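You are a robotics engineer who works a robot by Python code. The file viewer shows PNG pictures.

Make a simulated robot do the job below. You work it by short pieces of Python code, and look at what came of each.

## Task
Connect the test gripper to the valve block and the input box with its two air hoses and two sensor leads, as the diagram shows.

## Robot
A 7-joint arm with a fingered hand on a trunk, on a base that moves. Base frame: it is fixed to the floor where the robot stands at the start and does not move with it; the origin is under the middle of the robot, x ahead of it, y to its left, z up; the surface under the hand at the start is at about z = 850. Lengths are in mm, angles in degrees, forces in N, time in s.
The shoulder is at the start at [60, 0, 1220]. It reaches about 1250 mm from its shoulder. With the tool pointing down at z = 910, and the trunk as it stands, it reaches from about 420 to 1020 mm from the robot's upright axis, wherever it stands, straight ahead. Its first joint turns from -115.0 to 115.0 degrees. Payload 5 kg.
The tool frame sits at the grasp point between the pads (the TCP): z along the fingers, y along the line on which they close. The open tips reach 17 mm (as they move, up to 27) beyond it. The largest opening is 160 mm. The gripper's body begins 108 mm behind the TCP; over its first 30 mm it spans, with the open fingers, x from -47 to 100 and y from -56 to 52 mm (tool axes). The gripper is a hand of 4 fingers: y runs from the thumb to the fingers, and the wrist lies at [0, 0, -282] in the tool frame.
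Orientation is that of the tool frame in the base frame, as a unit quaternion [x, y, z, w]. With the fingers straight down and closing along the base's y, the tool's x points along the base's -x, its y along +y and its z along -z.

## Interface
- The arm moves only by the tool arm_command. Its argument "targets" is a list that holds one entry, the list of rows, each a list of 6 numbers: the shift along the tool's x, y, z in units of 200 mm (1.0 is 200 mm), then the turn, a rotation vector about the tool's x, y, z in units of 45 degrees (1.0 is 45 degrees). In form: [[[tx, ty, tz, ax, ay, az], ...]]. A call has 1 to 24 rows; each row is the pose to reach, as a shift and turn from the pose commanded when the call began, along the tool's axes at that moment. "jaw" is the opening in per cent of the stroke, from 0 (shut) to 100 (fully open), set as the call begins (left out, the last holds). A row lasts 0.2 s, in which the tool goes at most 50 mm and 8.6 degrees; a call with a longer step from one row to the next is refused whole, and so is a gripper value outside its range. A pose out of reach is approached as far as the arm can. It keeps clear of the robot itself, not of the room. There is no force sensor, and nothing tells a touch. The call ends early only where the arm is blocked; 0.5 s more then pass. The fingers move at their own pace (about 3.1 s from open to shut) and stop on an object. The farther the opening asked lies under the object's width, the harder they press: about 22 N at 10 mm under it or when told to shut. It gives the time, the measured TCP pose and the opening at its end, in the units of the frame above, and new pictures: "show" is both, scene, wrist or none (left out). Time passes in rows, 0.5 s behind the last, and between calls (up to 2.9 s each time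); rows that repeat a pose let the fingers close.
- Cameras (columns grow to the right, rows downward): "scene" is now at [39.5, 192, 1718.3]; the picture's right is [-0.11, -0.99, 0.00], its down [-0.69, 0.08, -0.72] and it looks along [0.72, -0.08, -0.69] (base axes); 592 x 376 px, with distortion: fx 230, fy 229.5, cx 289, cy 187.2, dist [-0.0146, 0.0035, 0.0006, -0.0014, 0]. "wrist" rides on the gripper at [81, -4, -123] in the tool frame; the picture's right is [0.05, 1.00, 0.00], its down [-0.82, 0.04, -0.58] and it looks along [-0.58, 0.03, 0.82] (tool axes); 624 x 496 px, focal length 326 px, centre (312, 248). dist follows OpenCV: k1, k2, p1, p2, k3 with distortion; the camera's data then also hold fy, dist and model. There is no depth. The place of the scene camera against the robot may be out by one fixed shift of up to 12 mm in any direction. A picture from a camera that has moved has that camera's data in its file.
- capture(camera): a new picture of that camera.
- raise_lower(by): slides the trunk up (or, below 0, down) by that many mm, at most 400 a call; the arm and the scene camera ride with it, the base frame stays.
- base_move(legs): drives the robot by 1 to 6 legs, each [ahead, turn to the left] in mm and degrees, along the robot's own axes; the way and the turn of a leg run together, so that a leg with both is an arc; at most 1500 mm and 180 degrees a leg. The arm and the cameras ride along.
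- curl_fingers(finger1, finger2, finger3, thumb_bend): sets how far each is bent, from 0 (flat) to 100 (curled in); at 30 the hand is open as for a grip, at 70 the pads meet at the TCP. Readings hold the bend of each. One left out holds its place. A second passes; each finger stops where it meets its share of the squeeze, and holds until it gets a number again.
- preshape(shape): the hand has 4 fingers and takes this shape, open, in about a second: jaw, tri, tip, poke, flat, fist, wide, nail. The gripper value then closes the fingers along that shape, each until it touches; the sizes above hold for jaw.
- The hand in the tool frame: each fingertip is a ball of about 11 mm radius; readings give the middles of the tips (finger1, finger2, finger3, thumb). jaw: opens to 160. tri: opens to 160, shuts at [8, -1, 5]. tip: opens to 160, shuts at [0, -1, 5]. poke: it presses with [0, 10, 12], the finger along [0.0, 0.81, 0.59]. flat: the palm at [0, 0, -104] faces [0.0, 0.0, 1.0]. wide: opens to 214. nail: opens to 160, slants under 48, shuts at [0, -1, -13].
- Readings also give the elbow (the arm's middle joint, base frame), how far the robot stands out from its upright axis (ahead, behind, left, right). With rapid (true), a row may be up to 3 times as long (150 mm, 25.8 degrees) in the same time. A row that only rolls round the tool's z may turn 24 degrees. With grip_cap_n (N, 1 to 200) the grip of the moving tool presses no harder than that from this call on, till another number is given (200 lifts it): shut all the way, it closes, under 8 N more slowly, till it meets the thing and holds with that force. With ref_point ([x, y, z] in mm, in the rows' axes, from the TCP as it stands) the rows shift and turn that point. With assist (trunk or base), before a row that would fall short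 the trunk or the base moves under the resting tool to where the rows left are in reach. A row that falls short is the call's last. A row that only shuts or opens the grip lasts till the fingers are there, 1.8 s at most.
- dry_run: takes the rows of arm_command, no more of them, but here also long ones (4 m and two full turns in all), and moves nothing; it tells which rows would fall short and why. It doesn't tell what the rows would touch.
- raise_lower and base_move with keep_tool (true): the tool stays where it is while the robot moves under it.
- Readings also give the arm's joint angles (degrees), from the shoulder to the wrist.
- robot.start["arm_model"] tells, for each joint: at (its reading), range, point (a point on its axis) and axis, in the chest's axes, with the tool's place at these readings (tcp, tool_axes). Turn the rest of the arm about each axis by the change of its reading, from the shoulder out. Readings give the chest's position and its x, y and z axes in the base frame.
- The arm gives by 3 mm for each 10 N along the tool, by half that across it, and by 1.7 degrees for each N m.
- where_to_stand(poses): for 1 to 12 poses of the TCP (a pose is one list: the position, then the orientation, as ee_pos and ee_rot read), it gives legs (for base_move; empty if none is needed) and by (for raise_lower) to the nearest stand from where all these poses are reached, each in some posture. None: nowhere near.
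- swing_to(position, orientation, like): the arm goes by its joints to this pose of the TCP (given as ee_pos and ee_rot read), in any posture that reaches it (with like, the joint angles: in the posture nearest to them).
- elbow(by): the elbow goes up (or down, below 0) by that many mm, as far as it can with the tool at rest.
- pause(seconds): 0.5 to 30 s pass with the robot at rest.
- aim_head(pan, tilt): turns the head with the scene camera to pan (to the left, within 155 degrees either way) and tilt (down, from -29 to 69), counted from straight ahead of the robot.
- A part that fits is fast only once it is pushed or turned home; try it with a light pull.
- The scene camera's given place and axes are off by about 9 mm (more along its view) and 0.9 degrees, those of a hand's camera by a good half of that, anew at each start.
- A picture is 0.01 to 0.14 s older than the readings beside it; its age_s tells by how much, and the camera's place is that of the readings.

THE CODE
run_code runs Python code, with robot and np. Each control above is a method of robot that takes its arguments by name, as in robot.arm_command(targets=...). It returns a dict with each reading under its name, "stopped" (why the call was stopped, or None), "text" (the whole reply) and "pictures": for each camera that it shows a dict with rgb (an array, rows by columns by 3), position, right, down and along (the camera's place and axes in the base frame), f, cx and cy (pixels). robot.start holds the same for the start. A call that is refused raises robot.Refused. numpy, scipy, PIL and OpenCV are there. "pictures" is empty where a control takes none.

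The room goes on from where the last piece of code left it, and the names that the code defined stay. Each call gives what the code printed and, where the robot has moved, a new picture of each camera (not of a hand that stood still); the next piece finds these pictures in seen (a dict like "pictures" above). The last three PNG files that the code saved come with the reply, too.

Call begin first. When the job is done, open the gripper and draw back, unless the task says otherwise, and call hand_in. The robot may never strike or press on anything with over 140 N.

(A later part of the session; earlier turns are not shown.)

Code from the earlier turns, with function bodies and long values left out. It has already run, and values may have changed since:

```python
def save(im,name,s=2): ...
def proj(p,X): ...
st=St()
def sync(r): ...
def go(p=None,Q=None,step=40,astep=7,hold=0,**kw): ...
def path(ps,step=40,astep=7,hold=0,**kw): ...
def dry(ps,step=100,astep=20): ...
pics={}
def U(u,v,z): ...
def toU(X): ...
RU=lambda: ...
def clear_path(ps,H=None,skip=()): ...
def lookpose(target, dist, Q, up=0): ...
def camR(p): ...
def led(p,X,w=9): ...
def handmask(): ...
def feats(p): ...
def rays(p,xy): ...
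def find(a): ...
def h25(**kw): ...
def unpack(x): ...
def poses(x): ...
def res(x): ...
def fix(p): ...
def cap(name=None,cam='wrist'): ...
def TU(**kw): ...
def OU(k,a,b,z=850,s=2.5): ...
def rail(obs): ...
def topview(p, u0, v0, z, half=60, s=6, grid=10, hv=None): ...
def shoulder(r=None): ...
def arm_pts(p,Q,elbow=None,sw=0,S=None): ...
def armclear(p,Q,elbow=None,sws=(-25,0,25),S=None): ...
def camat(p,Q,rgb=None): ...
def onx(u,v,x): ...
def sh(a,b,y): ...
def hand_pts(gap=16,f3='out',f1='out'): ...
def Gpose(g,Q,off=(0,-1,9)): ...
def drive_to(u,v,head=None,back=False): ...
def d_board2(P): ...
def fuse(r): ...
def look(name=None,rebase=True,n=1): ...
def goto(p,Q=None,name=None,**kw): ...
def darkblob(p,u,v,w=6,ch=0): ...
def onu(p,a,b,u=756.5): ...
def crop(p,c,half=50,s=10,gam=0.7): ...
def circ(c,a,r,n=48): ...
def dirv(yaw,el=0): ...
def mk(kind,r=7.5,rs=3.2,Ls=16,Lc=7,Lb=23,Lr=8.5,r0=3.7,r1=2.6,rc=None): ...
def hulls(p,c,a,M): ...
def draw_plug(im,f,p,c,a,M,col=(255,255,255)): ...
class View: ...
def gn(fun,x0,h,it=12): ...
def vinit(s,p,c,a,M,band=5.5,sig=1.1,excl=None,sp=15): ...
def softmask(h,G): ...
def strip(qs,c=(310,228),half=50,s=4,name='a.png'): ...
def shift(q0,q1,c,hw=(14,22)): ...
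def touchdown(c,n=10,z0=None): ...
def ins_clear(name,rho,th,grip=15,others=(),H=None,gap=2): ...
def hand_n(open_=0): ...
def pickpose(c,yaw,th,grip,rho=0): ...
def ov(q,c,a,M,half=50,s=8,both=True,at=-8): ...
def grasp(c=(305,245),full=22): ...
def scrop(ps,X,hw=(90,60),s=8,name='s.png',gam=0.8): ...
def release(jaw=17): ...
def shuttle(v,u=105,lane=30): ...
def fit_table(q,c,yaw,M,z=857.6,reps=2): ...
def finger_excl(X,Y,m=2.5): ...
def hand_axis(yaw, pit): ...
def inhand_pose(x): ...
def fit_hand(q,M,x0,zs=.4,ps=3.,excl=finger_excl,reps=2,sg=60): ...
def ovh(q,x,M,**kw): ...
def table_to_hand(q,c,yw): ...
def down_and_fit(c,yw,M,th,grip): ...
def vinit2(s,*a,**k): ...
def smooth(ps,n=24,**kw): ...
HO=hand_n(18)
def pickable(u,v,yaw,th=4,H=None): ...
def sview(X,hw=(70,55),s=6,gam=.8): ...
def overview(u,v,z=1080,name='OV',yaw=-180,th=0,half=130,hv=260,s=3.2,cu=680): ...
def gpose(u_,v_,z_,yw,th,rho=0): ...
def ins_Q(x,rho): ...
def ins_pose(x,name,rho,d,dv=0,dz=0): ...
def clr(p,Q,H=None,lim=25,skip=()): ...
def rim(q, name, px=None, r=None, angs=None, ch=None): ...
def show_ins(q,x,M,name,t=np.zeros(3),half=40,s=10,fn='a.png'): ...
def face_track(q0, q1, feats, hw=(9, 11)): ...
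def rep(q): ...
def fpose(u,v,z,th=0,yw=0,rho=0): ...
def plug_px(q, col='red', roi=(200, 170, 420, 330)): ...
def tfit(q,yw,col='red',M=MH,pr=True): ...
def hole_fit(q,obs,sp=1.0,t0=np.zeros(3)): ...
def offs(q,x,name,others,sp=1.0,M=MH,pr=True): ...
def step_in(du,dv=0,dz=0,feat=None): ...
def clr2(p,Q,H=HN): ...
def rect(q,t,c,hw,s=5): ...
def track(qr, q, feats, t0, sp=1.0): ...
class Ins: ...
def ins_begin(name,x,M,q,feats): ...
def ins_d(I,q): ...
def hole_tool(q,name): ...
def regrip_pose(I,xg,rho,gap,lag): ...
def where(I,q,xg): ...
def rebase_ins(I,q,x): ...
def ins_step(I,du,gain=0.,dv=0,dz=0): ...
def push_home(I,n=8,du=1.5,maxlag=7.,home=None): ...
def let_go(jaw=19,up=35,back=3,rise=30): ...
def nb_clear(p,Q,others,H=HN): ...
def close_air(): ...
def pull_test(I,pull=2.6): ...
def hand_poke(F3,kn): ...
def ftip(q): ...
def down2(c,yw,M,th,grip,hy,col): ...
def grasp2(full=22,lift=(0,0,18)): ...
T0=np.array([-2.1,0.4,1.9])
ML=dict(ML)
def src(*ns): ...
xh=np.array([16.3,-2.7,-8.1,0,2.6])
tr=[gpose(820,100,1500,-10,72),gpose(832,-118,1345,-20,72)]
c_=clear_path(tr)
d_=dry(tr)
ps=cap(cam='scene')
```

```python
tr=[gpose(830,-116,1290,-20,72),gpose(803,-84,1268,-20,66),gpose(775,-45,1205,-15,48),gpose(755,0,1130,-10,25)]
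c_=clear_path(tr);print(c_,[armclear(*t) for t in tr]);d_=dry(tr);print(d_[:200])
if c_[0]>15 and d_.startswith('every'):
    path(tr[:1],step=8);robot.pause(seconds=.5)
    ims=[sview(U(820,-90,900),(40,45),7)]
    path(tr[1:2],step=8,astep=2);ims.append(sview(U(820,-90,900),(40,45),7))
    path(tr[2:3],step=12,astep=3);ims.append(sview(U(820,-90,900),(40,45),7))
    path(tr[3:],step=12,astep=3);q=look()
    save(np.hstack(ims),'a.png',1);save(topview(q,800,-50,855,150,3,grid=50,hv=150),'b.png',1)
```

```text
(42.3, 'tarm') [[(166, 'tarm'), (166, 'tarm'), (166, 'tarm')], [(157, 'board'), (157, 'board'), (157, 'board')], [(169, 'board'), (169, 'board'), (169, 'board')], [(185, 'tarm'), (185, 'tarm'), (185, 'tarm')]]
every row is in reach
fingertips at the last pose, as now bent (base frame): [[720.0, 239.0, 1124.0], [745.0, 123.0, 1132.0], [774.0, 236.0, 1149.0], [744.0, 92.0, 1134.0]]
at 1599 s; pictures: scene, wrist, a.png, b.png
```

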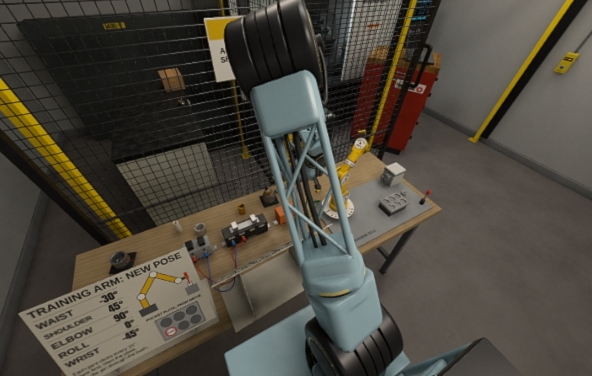

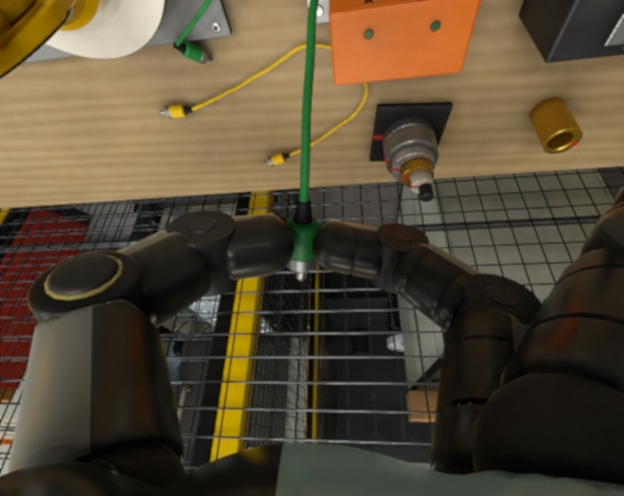

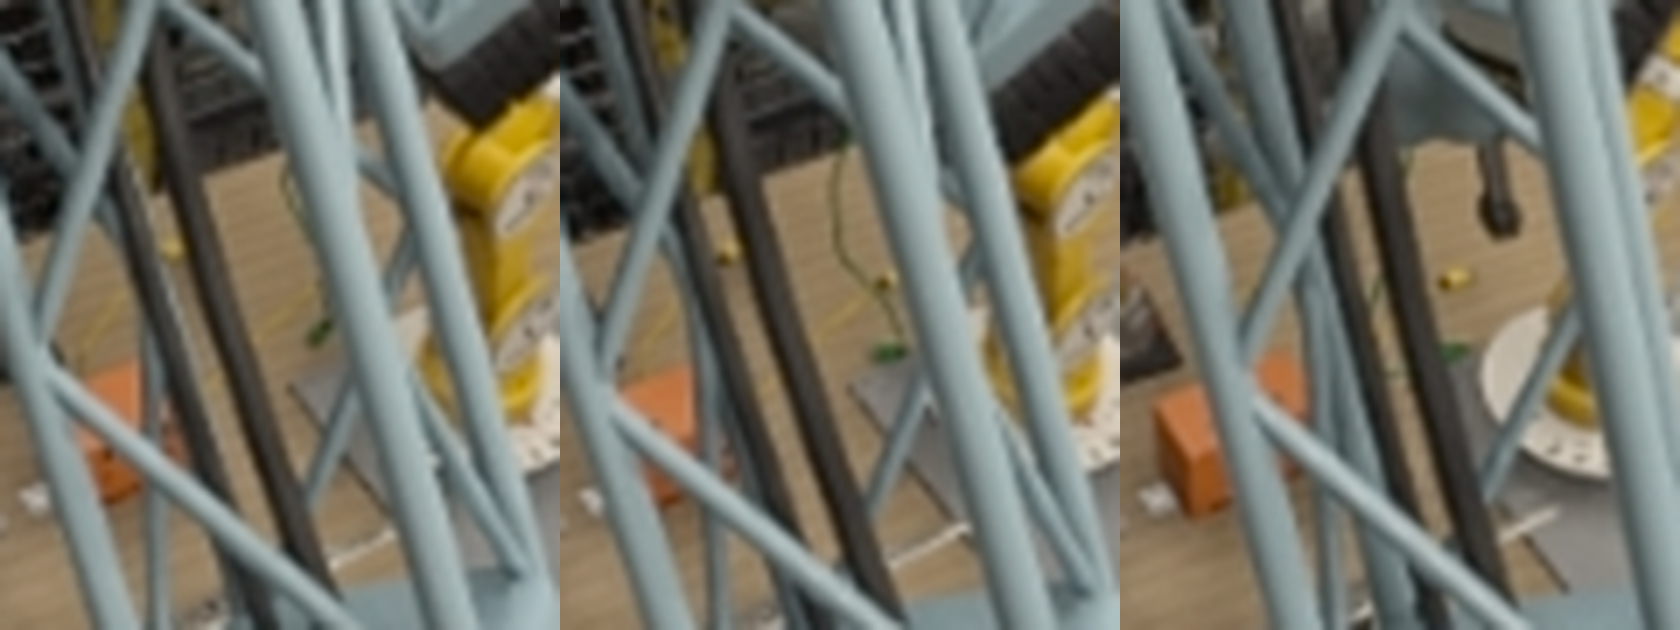

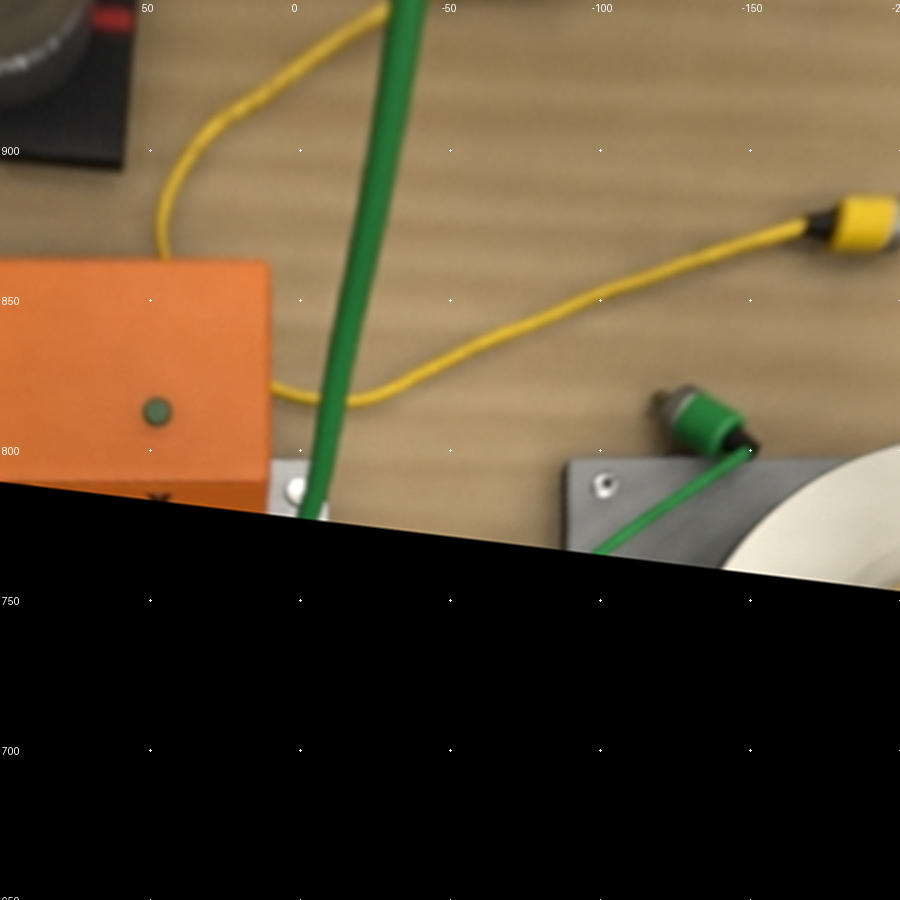

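```python
print(shift(pics['gHeld'],q,(305,232),(7,7)),fit_hand(q,ML,xh))
tr=[gpose(800,-70,1230,-15,50),gpose(835,-125,1300,-20,72),gpose(850,-150,1325,-20,74)]
c_=clear_path(tr);print(c_,[armclear(*t) for t in tr]);d_=dry(tr);print(d_[:100])
if c_[0]>15 and d_.startswith('every'):
    path(tr,step=12,astep=3);robot.pause(seconds=4)
    ims=[sview(U(830,-120,900),(30,35),9)]
    print(st.r['elbow'])
    save(np.hstack(ims),'a.png',1)
    ps=cap(cam='scene');print([proj(ps,U(850,-150,z))[0].round(1) for z in (850,880,910)],proj(ps,U(830,-120,900)))
```

```text
[-1.15 -4.98] [13.59 -3.62 -7.68 -0.37  3.34]
(44.5, 'tarm') [[(188, 'tarm'), (188, 'tarm'), (188, 'tarm')], [(164, 'tarm'), (164, 'tarm'), (164, 'tarm')], [(152, 'tarm'), (152, 'tarm'), (152, 'tarm')]]
every row is in reach
fingertips at the last pose, as now bent (base frame): [[871.0, 101.0, 1299.0]
[423.7, 298.8, 1725.4]
[array([316. , 195.3]), array([316.5, 191.7]), array([316.9, 188. ])] [[314.2  193.38]]
at 1611 s; pictures: scene, wrist, a.png
```

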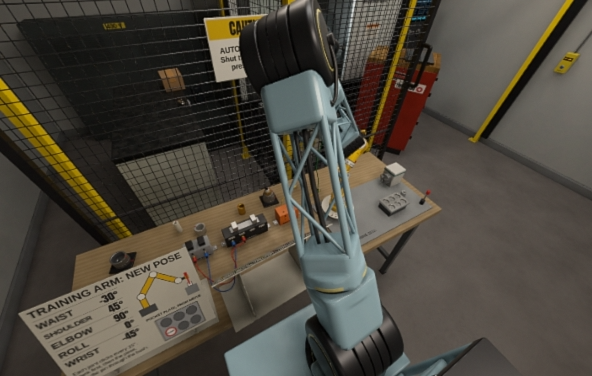

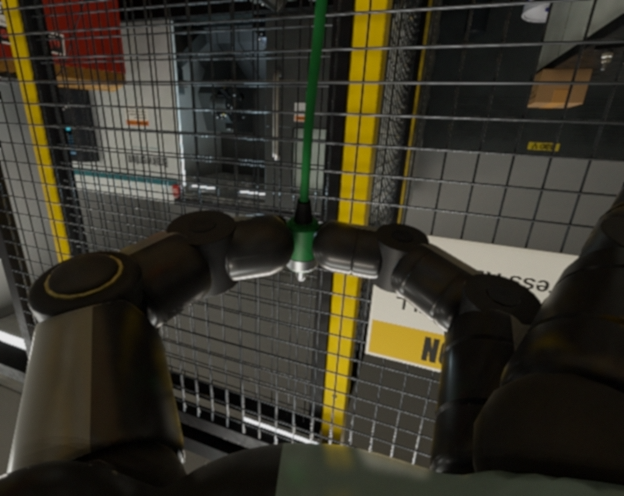

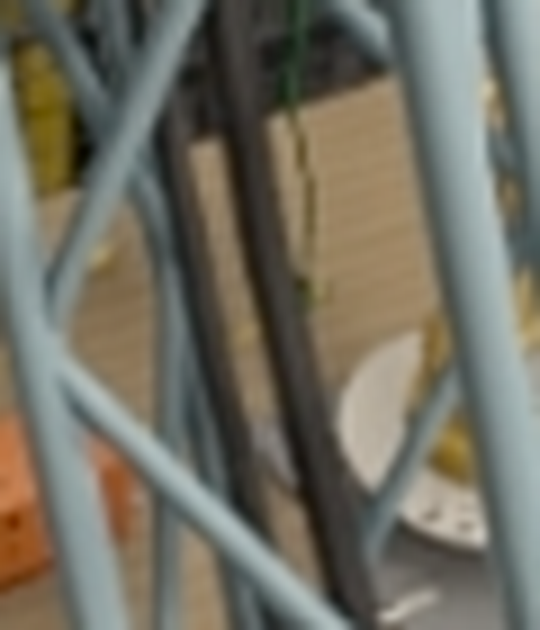

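```python
tr=[gpose(850,-150,1308,-20,74),gpose(838,-112,1296,-20,73),gpose(815,-55,1270,-20,68),gpose(790,0,1215,-15,50),gpose(770,25,1140,-10,22)]
c_=clear_path(tr);print(c_);d_=dry(tr);print(d_[:100])
if c_[0]>15 and d_.startswith('every'):
    ims=[]
    path(tr[:1],step=6);ims.append(sview(U(820,-90,900),(25,35),8))
    path(tr[1:2],step=8,astep=2);ims.append(sview(U(820,-90,900),(25,35),8))
    path(tr[2:3],step=10,astep=2);ims.append(sview(U(820,-90,900),(25,35),8))
    path(tr[3:],step=14,astep=3.5);q=look()
    save(np.hstack(ims),'a.png',1);save(topview(q,800,-50,855,150,3,grid=50,hv=150),'b.png',1)
    x1=fit_hand(q,ML,xh);print(x1);save(np.hstack([ovh(pics['gHeld'],xh,ML,half=45,s=6,both=False),ovh(q,xh,ML,half=45,s=6,both=False),ovh(q,x1,ML,half=45,s=6,both=False)]),'c.png',1)
```

```text
(45.1, 'tarm')
every row is in reach
fingertips at the last pose, as now bent (base frame): [[731.0, 263.0, 1137.0]
[13.37 -2.36 -7.67  2.12  1.15]
at 1621 s; pictures: scene, wrist, a.png, b.png, c.png
```

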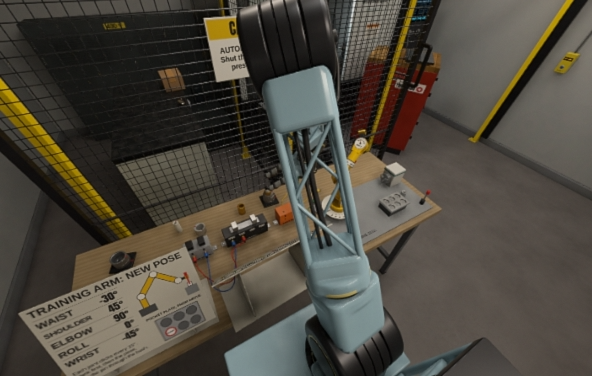

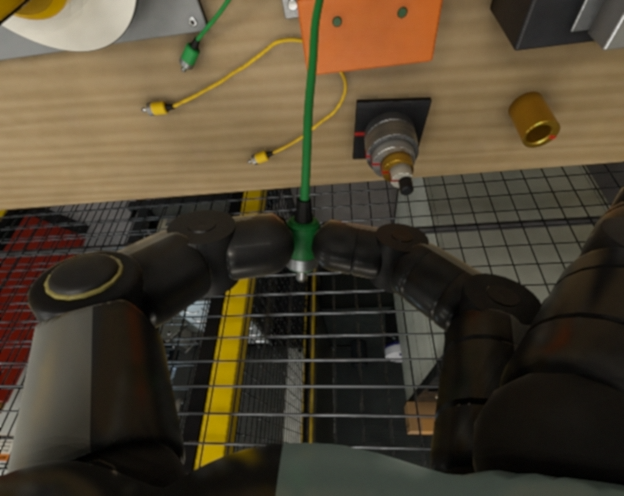

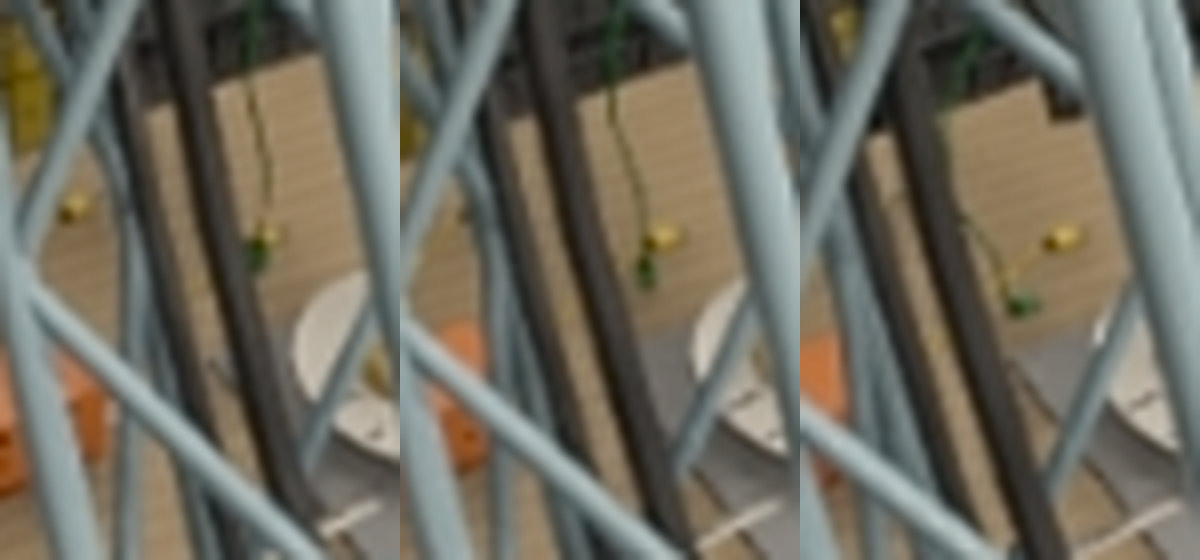

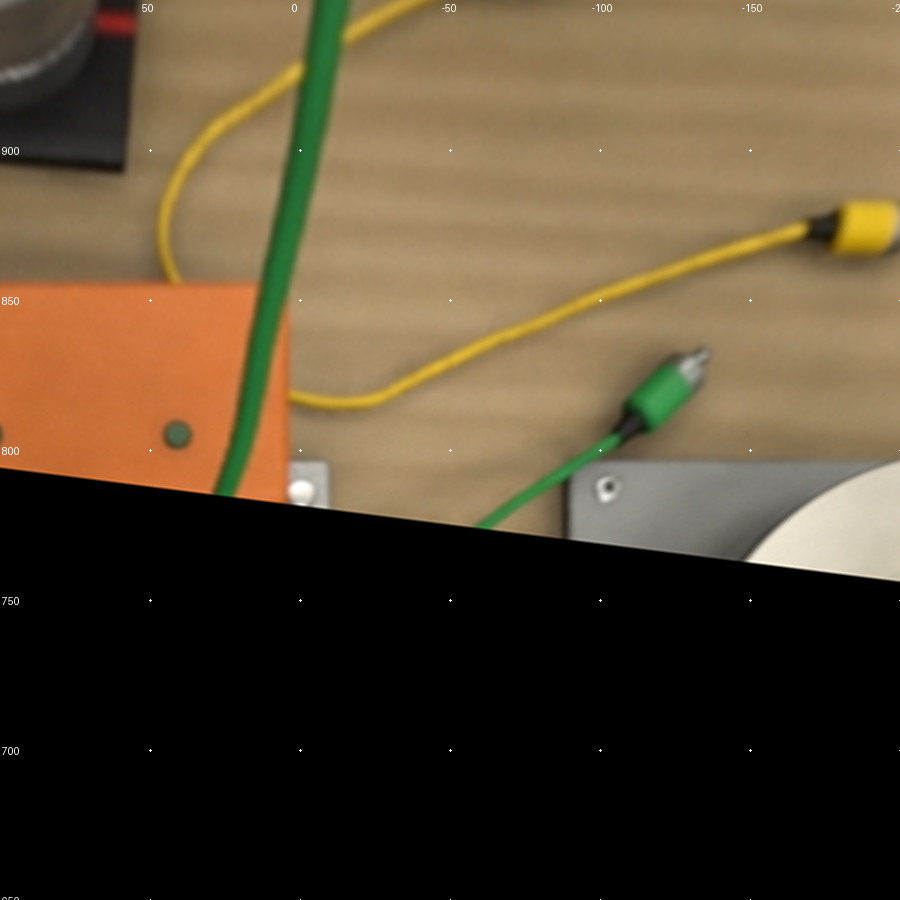

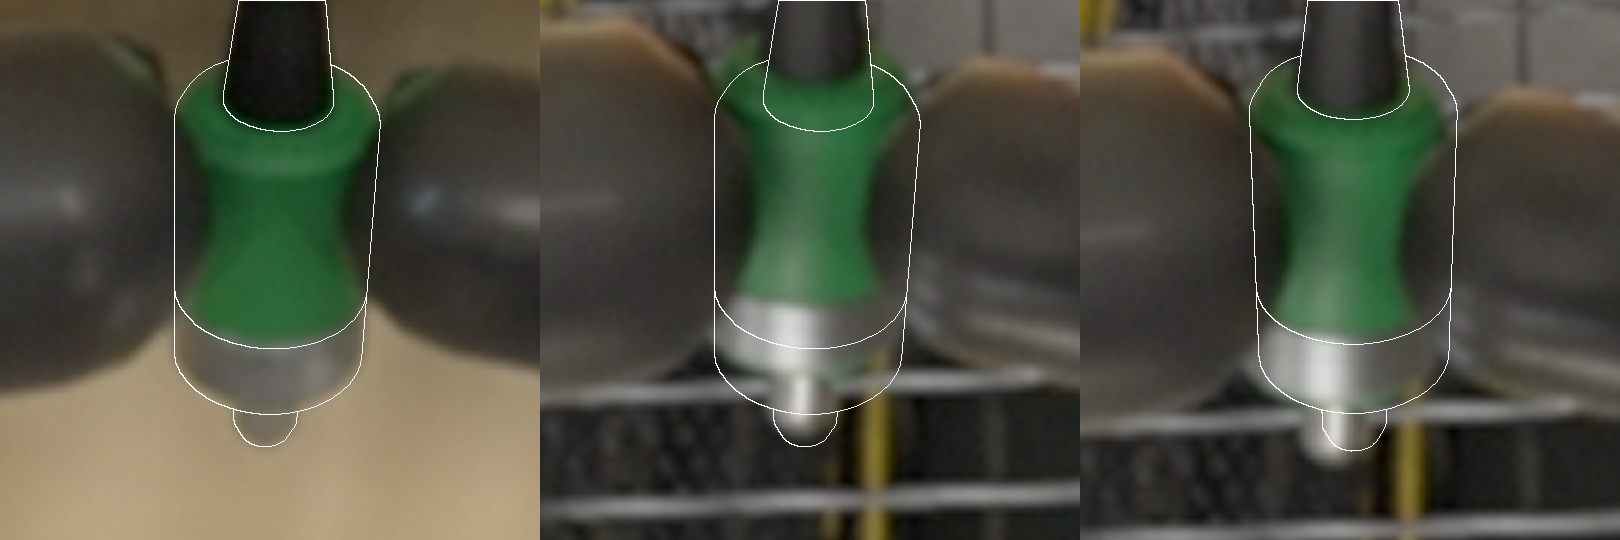

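```python
tr=[gpose(745,55,1050,-5,12),gpose(725,80,960,0,5)]
c_=clear_path(tr);print(c_,[armclear(*t) for t in tr],clr(*gpose(718,85,858,0,3)),clr(*gpose(718,85,858,0,3),H=HO));d_=dry(tr);print(d_[:100])
if c_[0]>10 and d_.startswith('every'):
    path(tr[:1],step=14,astep=3.5);q1=look();path(tr[1:],step=14,astep=3.5);q=look()
    save(np.hstack([topview(q_,780,-30,855,150,3,grid=50,hv=150) for q_ in(q1,q)]),'b.png',1)
    x1=fit_hand(q,ML,xh,ps=15);print(x1);save(np.hstack([ovh(q,x1,ML,half=45,s=6)]),'c.png',1)
```

```text
(21.2, 'grip') [[(172, 'tarm'), (172, 'tarm'), (172, 'tarm')], [(145, 'tarm'), (145, 'tarm'), (145, 'tarm')]] {'board': 21.2, 'box': 11.6, 'grip': -2.1, 'table': 0.3} {'board': 21.2, 'box': 11.6, 'grip': -2.1, 'table': 0.3}
every row is in reach
fingertips at the last pose, as now bent (base frame): [[656.0, 305.0, 966.0],
[14.55 -3.26 -6.47 -0.52 -1.16]
at 1626 s; pictures: scene, wrist, b.png, c.png
```

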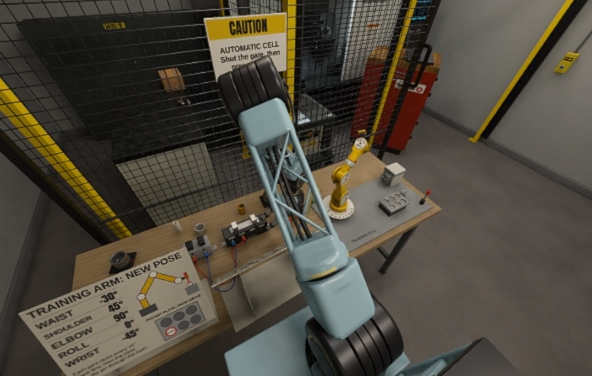

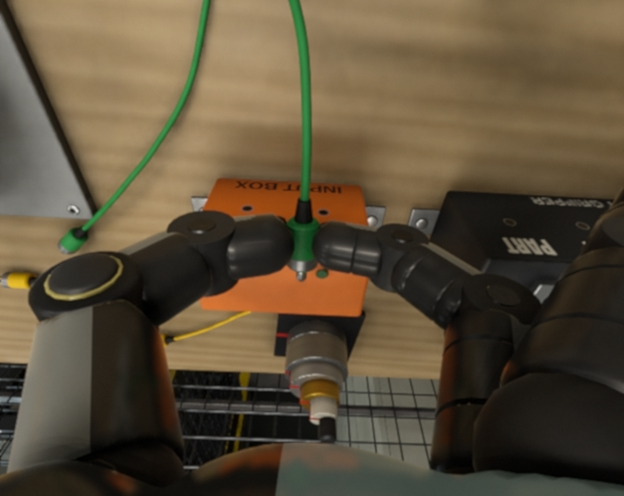

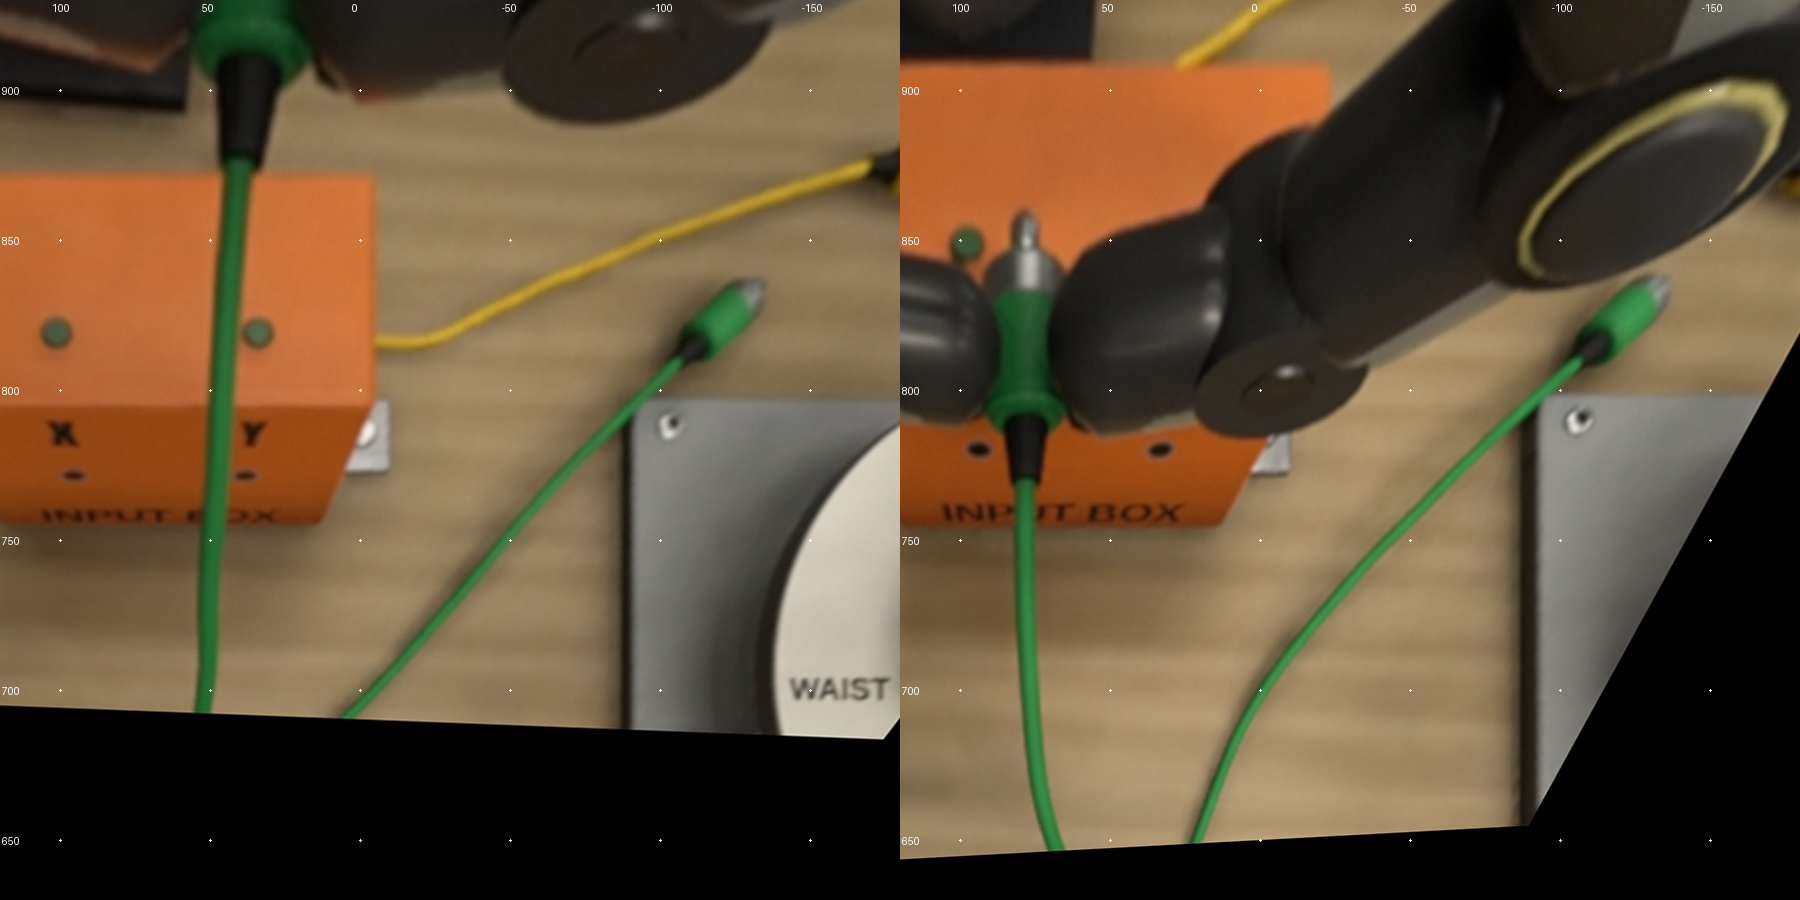

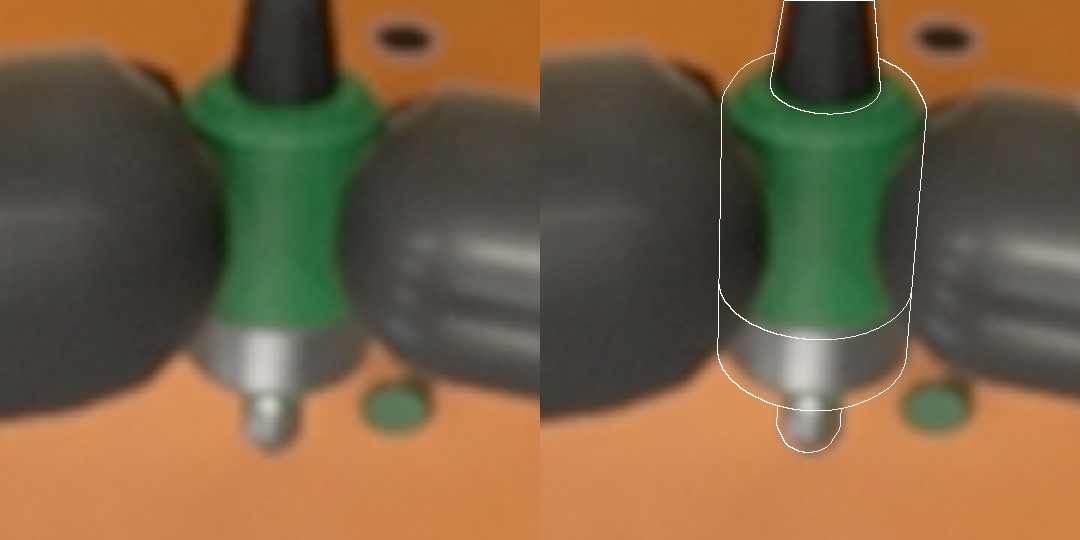

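```python
tr=[gpose(716,70,900,8,3),gpose(716,70,866,8,3)]
print(clear_path(tr,skip=('table',)),clr(*gpose(716,70,858,8,3)))
path(tr,step=8,astep=2);qs=[look(rebase=False)]
for i in range(7):
    go(st.p+[0,0,-1.5]);qs.append(look(rebase=False));print(round(st.p[2],1),round(qs[-1]['ee'][0][2],1),shift(qs[0],qs[-1],(305,228),(7,7)),shift(qs[0],qs[-1],(302,272),(9,7)),qs[-1]['tips'][[1,3]].ravel())
    if qs[-1]['ee'][0][2]-st.p[2]>2: break
strip([qs[0],qs[len(qs)//2],qs[-1]],c=(305,245),half=55)
```

```text
(7.5, 'grip') {'board': 18.8, 'box': 12.9, 'grip': 16.3, 'table': 0.3}
855.8 856.9 [-0.43  0.61] [ 0.   -0.97] [  0.2  10.9 -12.   -0.5 -18.6 -13.5]
854.3 854.6 [-0.43  3.52] [-0.04  0.17] [  0.3  10.6 -12.8  -0.5 -18.6 -13.5]
852.8 853.9 [-0.13  5.08] [ 0.76 -0.72] [  0.4  12.4 -13.    0.6 -18.1 -13.5]
851.3 853.3 [-0.02  6.02] [1.31 0.24] [  0.4  12.4 -13.    0.6 -18.1 -13.5]
849.8 851.2 [0.05 7.69] [1.67 2.24] [  0.4  12.4 -13.    0.4 -18.2 -14.9]
848.3 851.0 [-0.51  8.7 ] [0.52 3.82] [  0.4  12.4 -13.    0.4 -18.2 -14.9]
at 1636 s; pictures: scene, wrist, a.png
```

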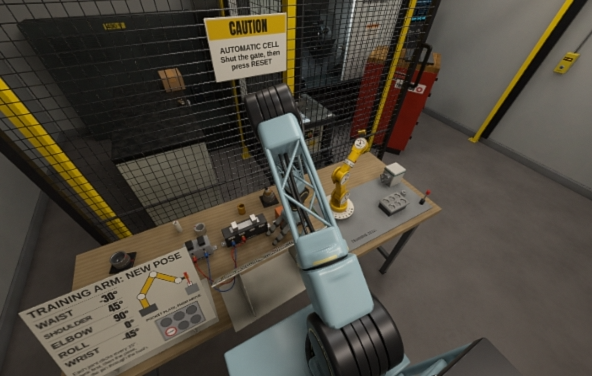

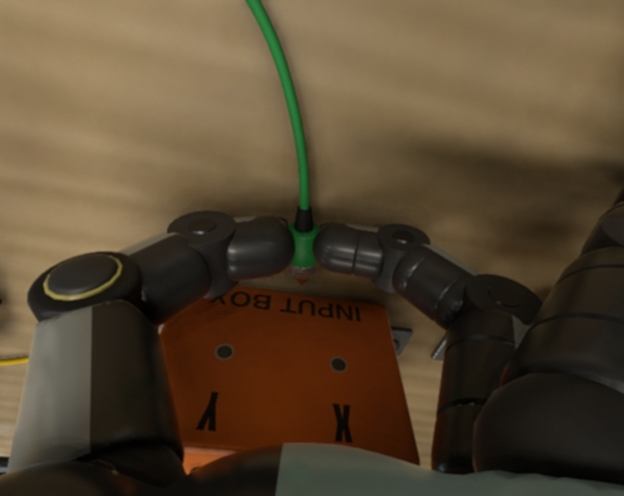

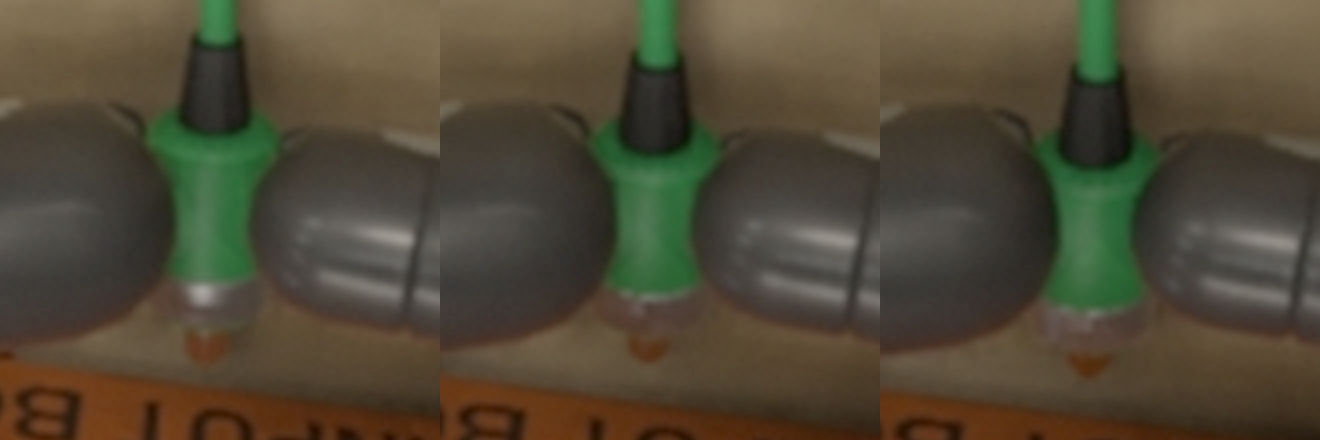

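```python
go(st.p+[0,0,0.7])
r=go(jaw=10,hold=5,grip_cap_n=8);print(r['width'],r['fingertips'],r['shape'])
q=look(rebase=False);print(toU(q['ee'][0]),toU(st.p))
c0=q['ee'][1].apply(inhand_pose(xh)[0])+q['ee'][0]
c,yw=fit_table(q,c0,8,ML,z=857.5);print(toU(c),yw,table_to_hand(q,c,yw))
save(ov(q,c,dirv(yw),ML,half=45,s=7),'a.png',1)
```

```text
15.7 [[30.0, 126.9, -16.9], [-0.1, 16.0, -13.5], [-29.6, 126.6, -16.4], [0.1, -21.7, -15.2]] nail
[714.79  70.96 847.81] [716.24  71.55 849.01]
[732.67  73.32 857.5 ] 15.201712763394205 [18.71 -2.46 -9.72  7.5   3.07]
at 1639 s; pictures: scene, wrist, a.png
```

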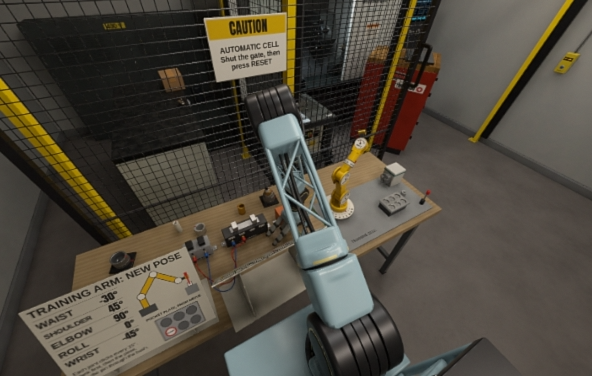

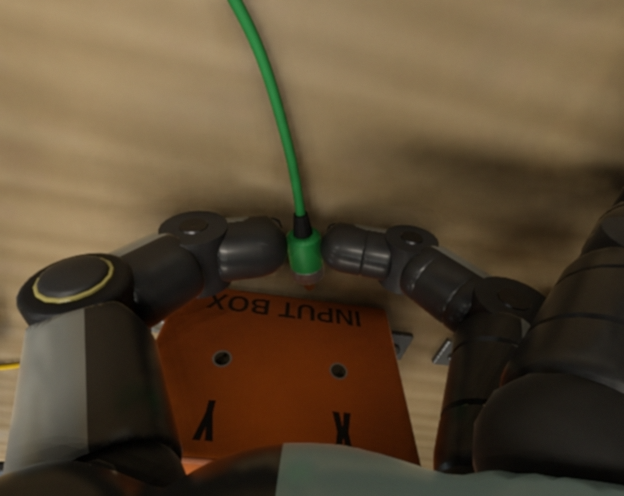

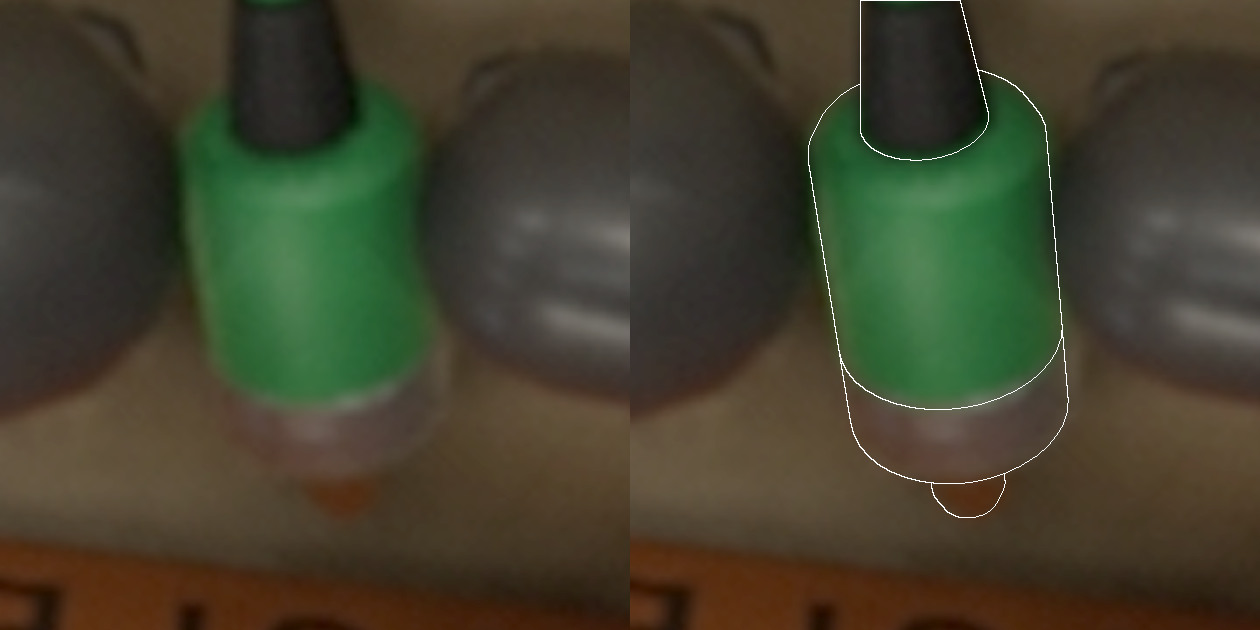

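```python
go(st.p+[0,0,1.5]);go(st.p+dirv(12)*2.2);go(st.p+[0,0,-2.0])
q=look(rebase=False);c,yw=fit_table(q,c,yw,ML,z=857.5);x=table_to_hand(q,c,yw);print(toU(c),yw,x,toU(q['ee'][0]),toU(st.p))
if 15.3<x[0]<17.8:
    qs=grasp2();x1=fit_hand(qs[3],ML,[x[0],-2.5,x[2],0,x[4]]);print(x1);save(ovh(qs[3],x1,ML,half=45,s=7),'b.png',1)
```

```text
[734.99  78.52 857.5 ] 20.396823997940814 [19.42 -0.41 -9.04 12.67  3.12] [717.21  72.26 848.48] [718.39  72.01 848.51]
at 1642 s; pictures: scene, wrist
```

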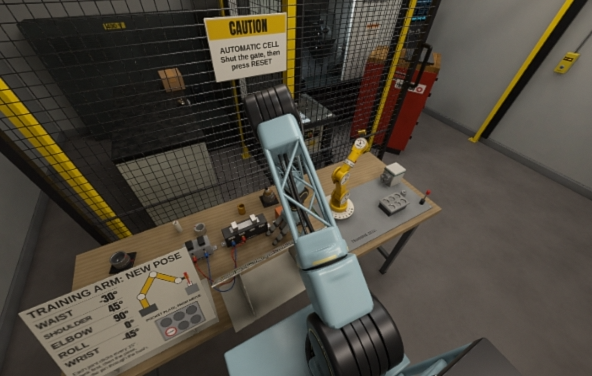

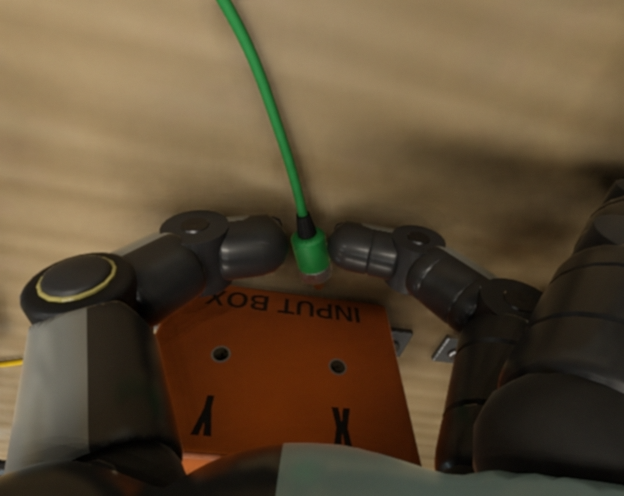

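```python
def recenter(c,yw,hy,grip=16.5,th=3,M=ML,z=857.5,up=1.5,zc=848.3):
    q=look(rebase=False);c,yw=fit_table(q,c,yw,M,z=z)
    p2,Q2=pickpose(c-dirv(yw)*grip,hy,th,0);d=p2-q['ee'][0];d[2]=0
    print('corr',toU(d),clr(p2,Q2,HO))
    go(st.p+[0,0,up]);go(st.p+d,Q2*q['ee'][1].inv()*st.R,step=2,astep=3);go(np.r_[st.p[:2],zc])
    q=look(rebase=False);c,yw=fit_table(q,c,yw,M,z=z);x=table_to_hand(q,c,yw);print(toU(c),round(yw,1),x,toU(q['ee'][0]),toU(st.p));return c,yw,x,q
c,yw,x,q=recenter(c,yw,17)
save(ov(q,c,dirv(yw),ML,half=45,s=7),'a.png',1)
```

```text
corr [2.35 2.19 0.  ] {'board': 24.9, 'box': 4.8, 'table': -0.2}
[735.38  78.52 857.5 ] 20.3 [16.19 -1.46 -8.51  3.06  3.05] [720.18  74.46 849.01] [720.75  74.19 848.3 ]
at 1645 s; pictures: scene, wrist, a.png
```

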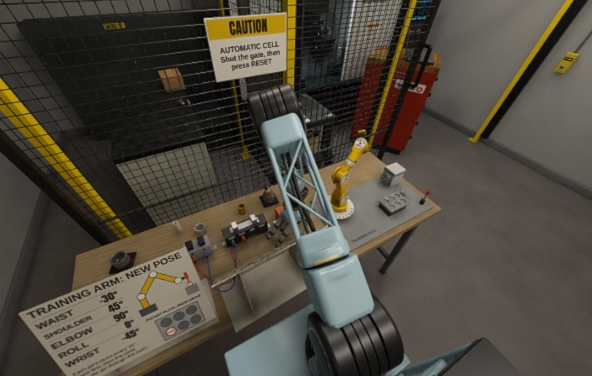

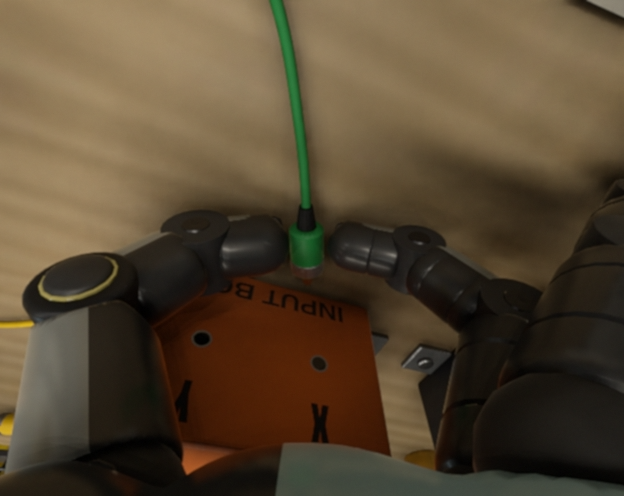

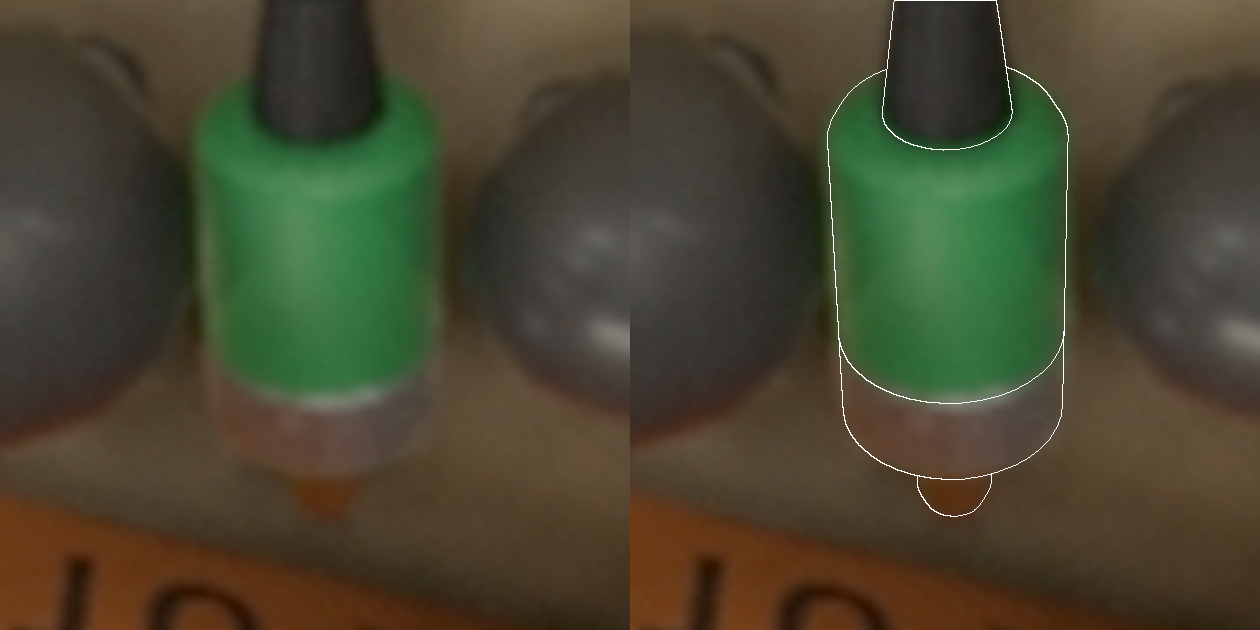

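```python
qs=grasp2(lift=(-4,0,18));x1=fit_hand(qs[3],ML,[x[0],-2.5,x[2],0,x[4]]);print(x1,shift(qs[1],qs[3],(305,228),(7,7)));save(ovh(qs[3],x1,ML,half=45,s=7),'b.png',1)
```

```text
10.9 [[29.5, 115.1, -6.8], [-0.4, 14.8, -11.6], [-28.9, 110.1, -3.6], [-0.6, -17.5, -15.6]]
9.7 [[30.0, 112.8, -5.1], [0.1, 13.7, -11.8], [-29.5, 108.8, -1.6], [-0.6, -17.5, -15.6]]
7.2 [[29.4, 95.1, 3.6], [0.2, 13.2, -12.0], [-30.2, 95.6, 4.4], [0.8, -16.7, -14.5]]
[4.0, 73.0, 1.0, 59.0] [[30.4, 121.4, -12.6], [0.2, 13.2, -12.0], [-30.6, 124.7, -14.5], [0.8, -16.7, -14.5]]
[15.92 -0.64 -8.34  2.44  3.93] [ 1.61 -0.6 ]
at 1659 s; pictures: scene, wrist, a.png, b.png
```

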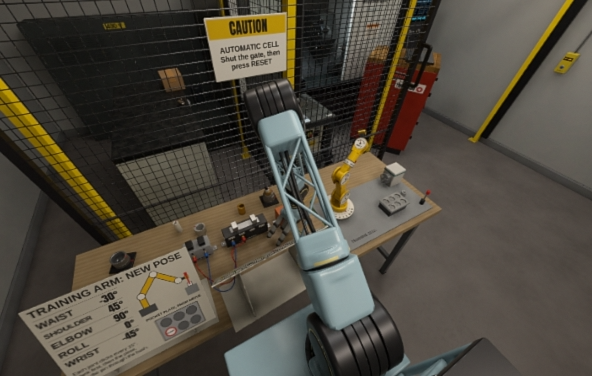

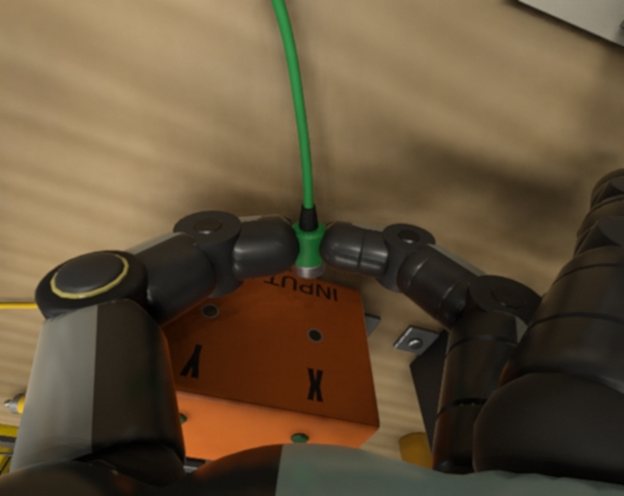

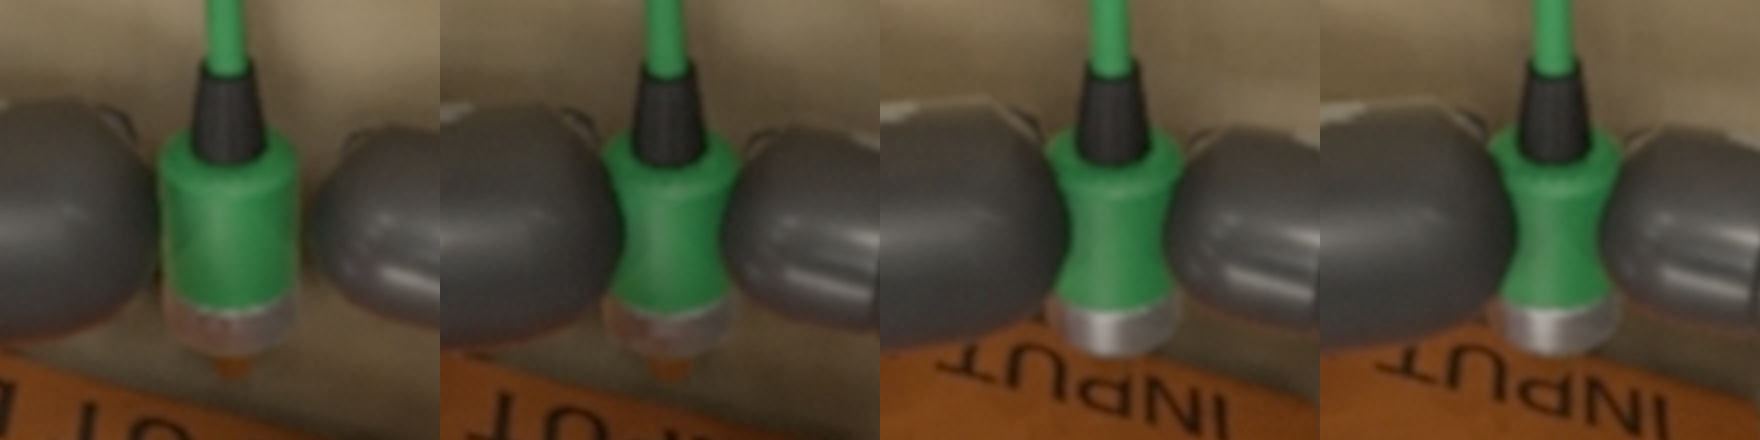

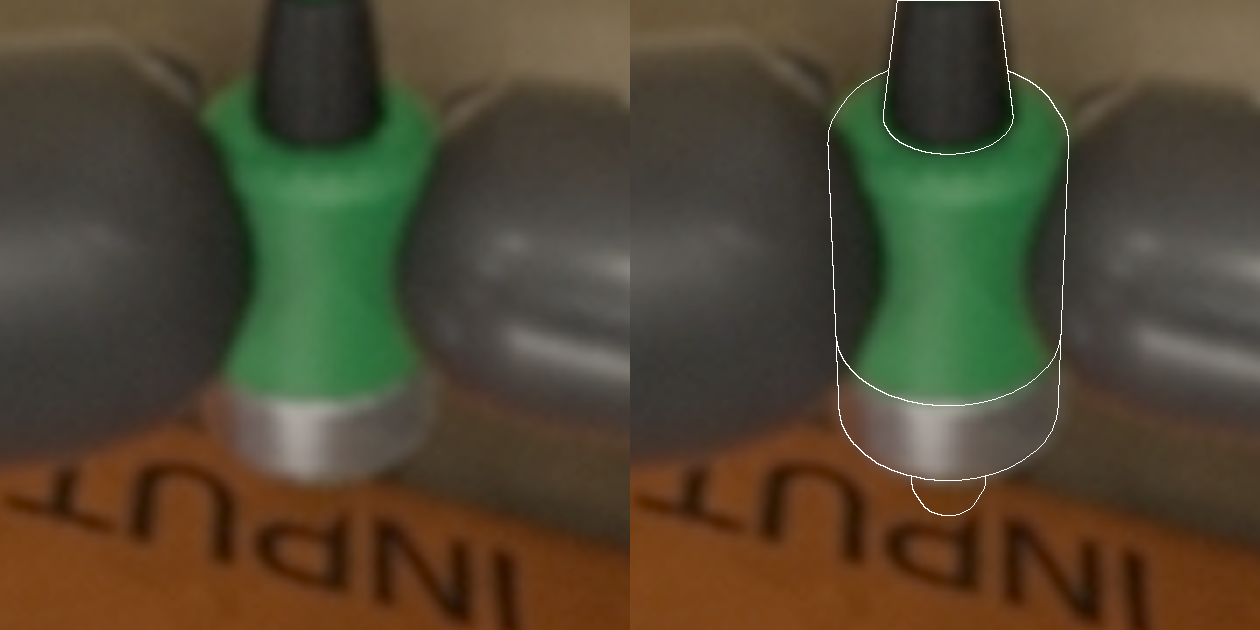

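```python
xh=np.array([16.0,-.7,-8.45,2.0,3.4]);pics['gHeld']=qs[3]
p,Q=ins_pose(xh,'X',23,22);print(clr2(*ins_pose(xh,'X',23,0)),clr(*ins_pose(xh,'X',23,0)),armclear(*ins_pose(xh,'X',23,0)))
p=p+U(*T0)*0
tr=[(p,Q)];c_=clear_path(tr,skip=('table',));print(c_,dry(tr)[:100])
if c_[0]>3:
    path(tr,step=8,astep=2.5);q=look(rebase=False);print(armclear(*q['ee'],elbow=np.array(st.r['elbow'])),shift(pics['gHeld'],q,(307,226),(8,8)))
    print(rim(q,'X'),rim(q,'Y'))
    d=offs(q,xh,'X',['X','Y'],sp=2,M=ML);show_ins(q,xh,ML,'X',q['t'],half=45,s=8)
```

```text
{'pinch': np.float64(4.0), 'rest': np.float64(7.6), 'at': [-30.0, 126.0, -16.0], 'table': np.float64(20.5), 'board': np.float64(54.8)} {'box': 4.0, 'grip': 7.6, 'table': 20.5} [(36, 'tarm'), (36, 'tarm'), (31, 'tarm')]
(2.9, 'grip') every row is in reach
fingertips at the last pose, as now bent (base frame): [[655.0, 300.0, 939.0],
at 1659 s; pictures: scene, wrist
```

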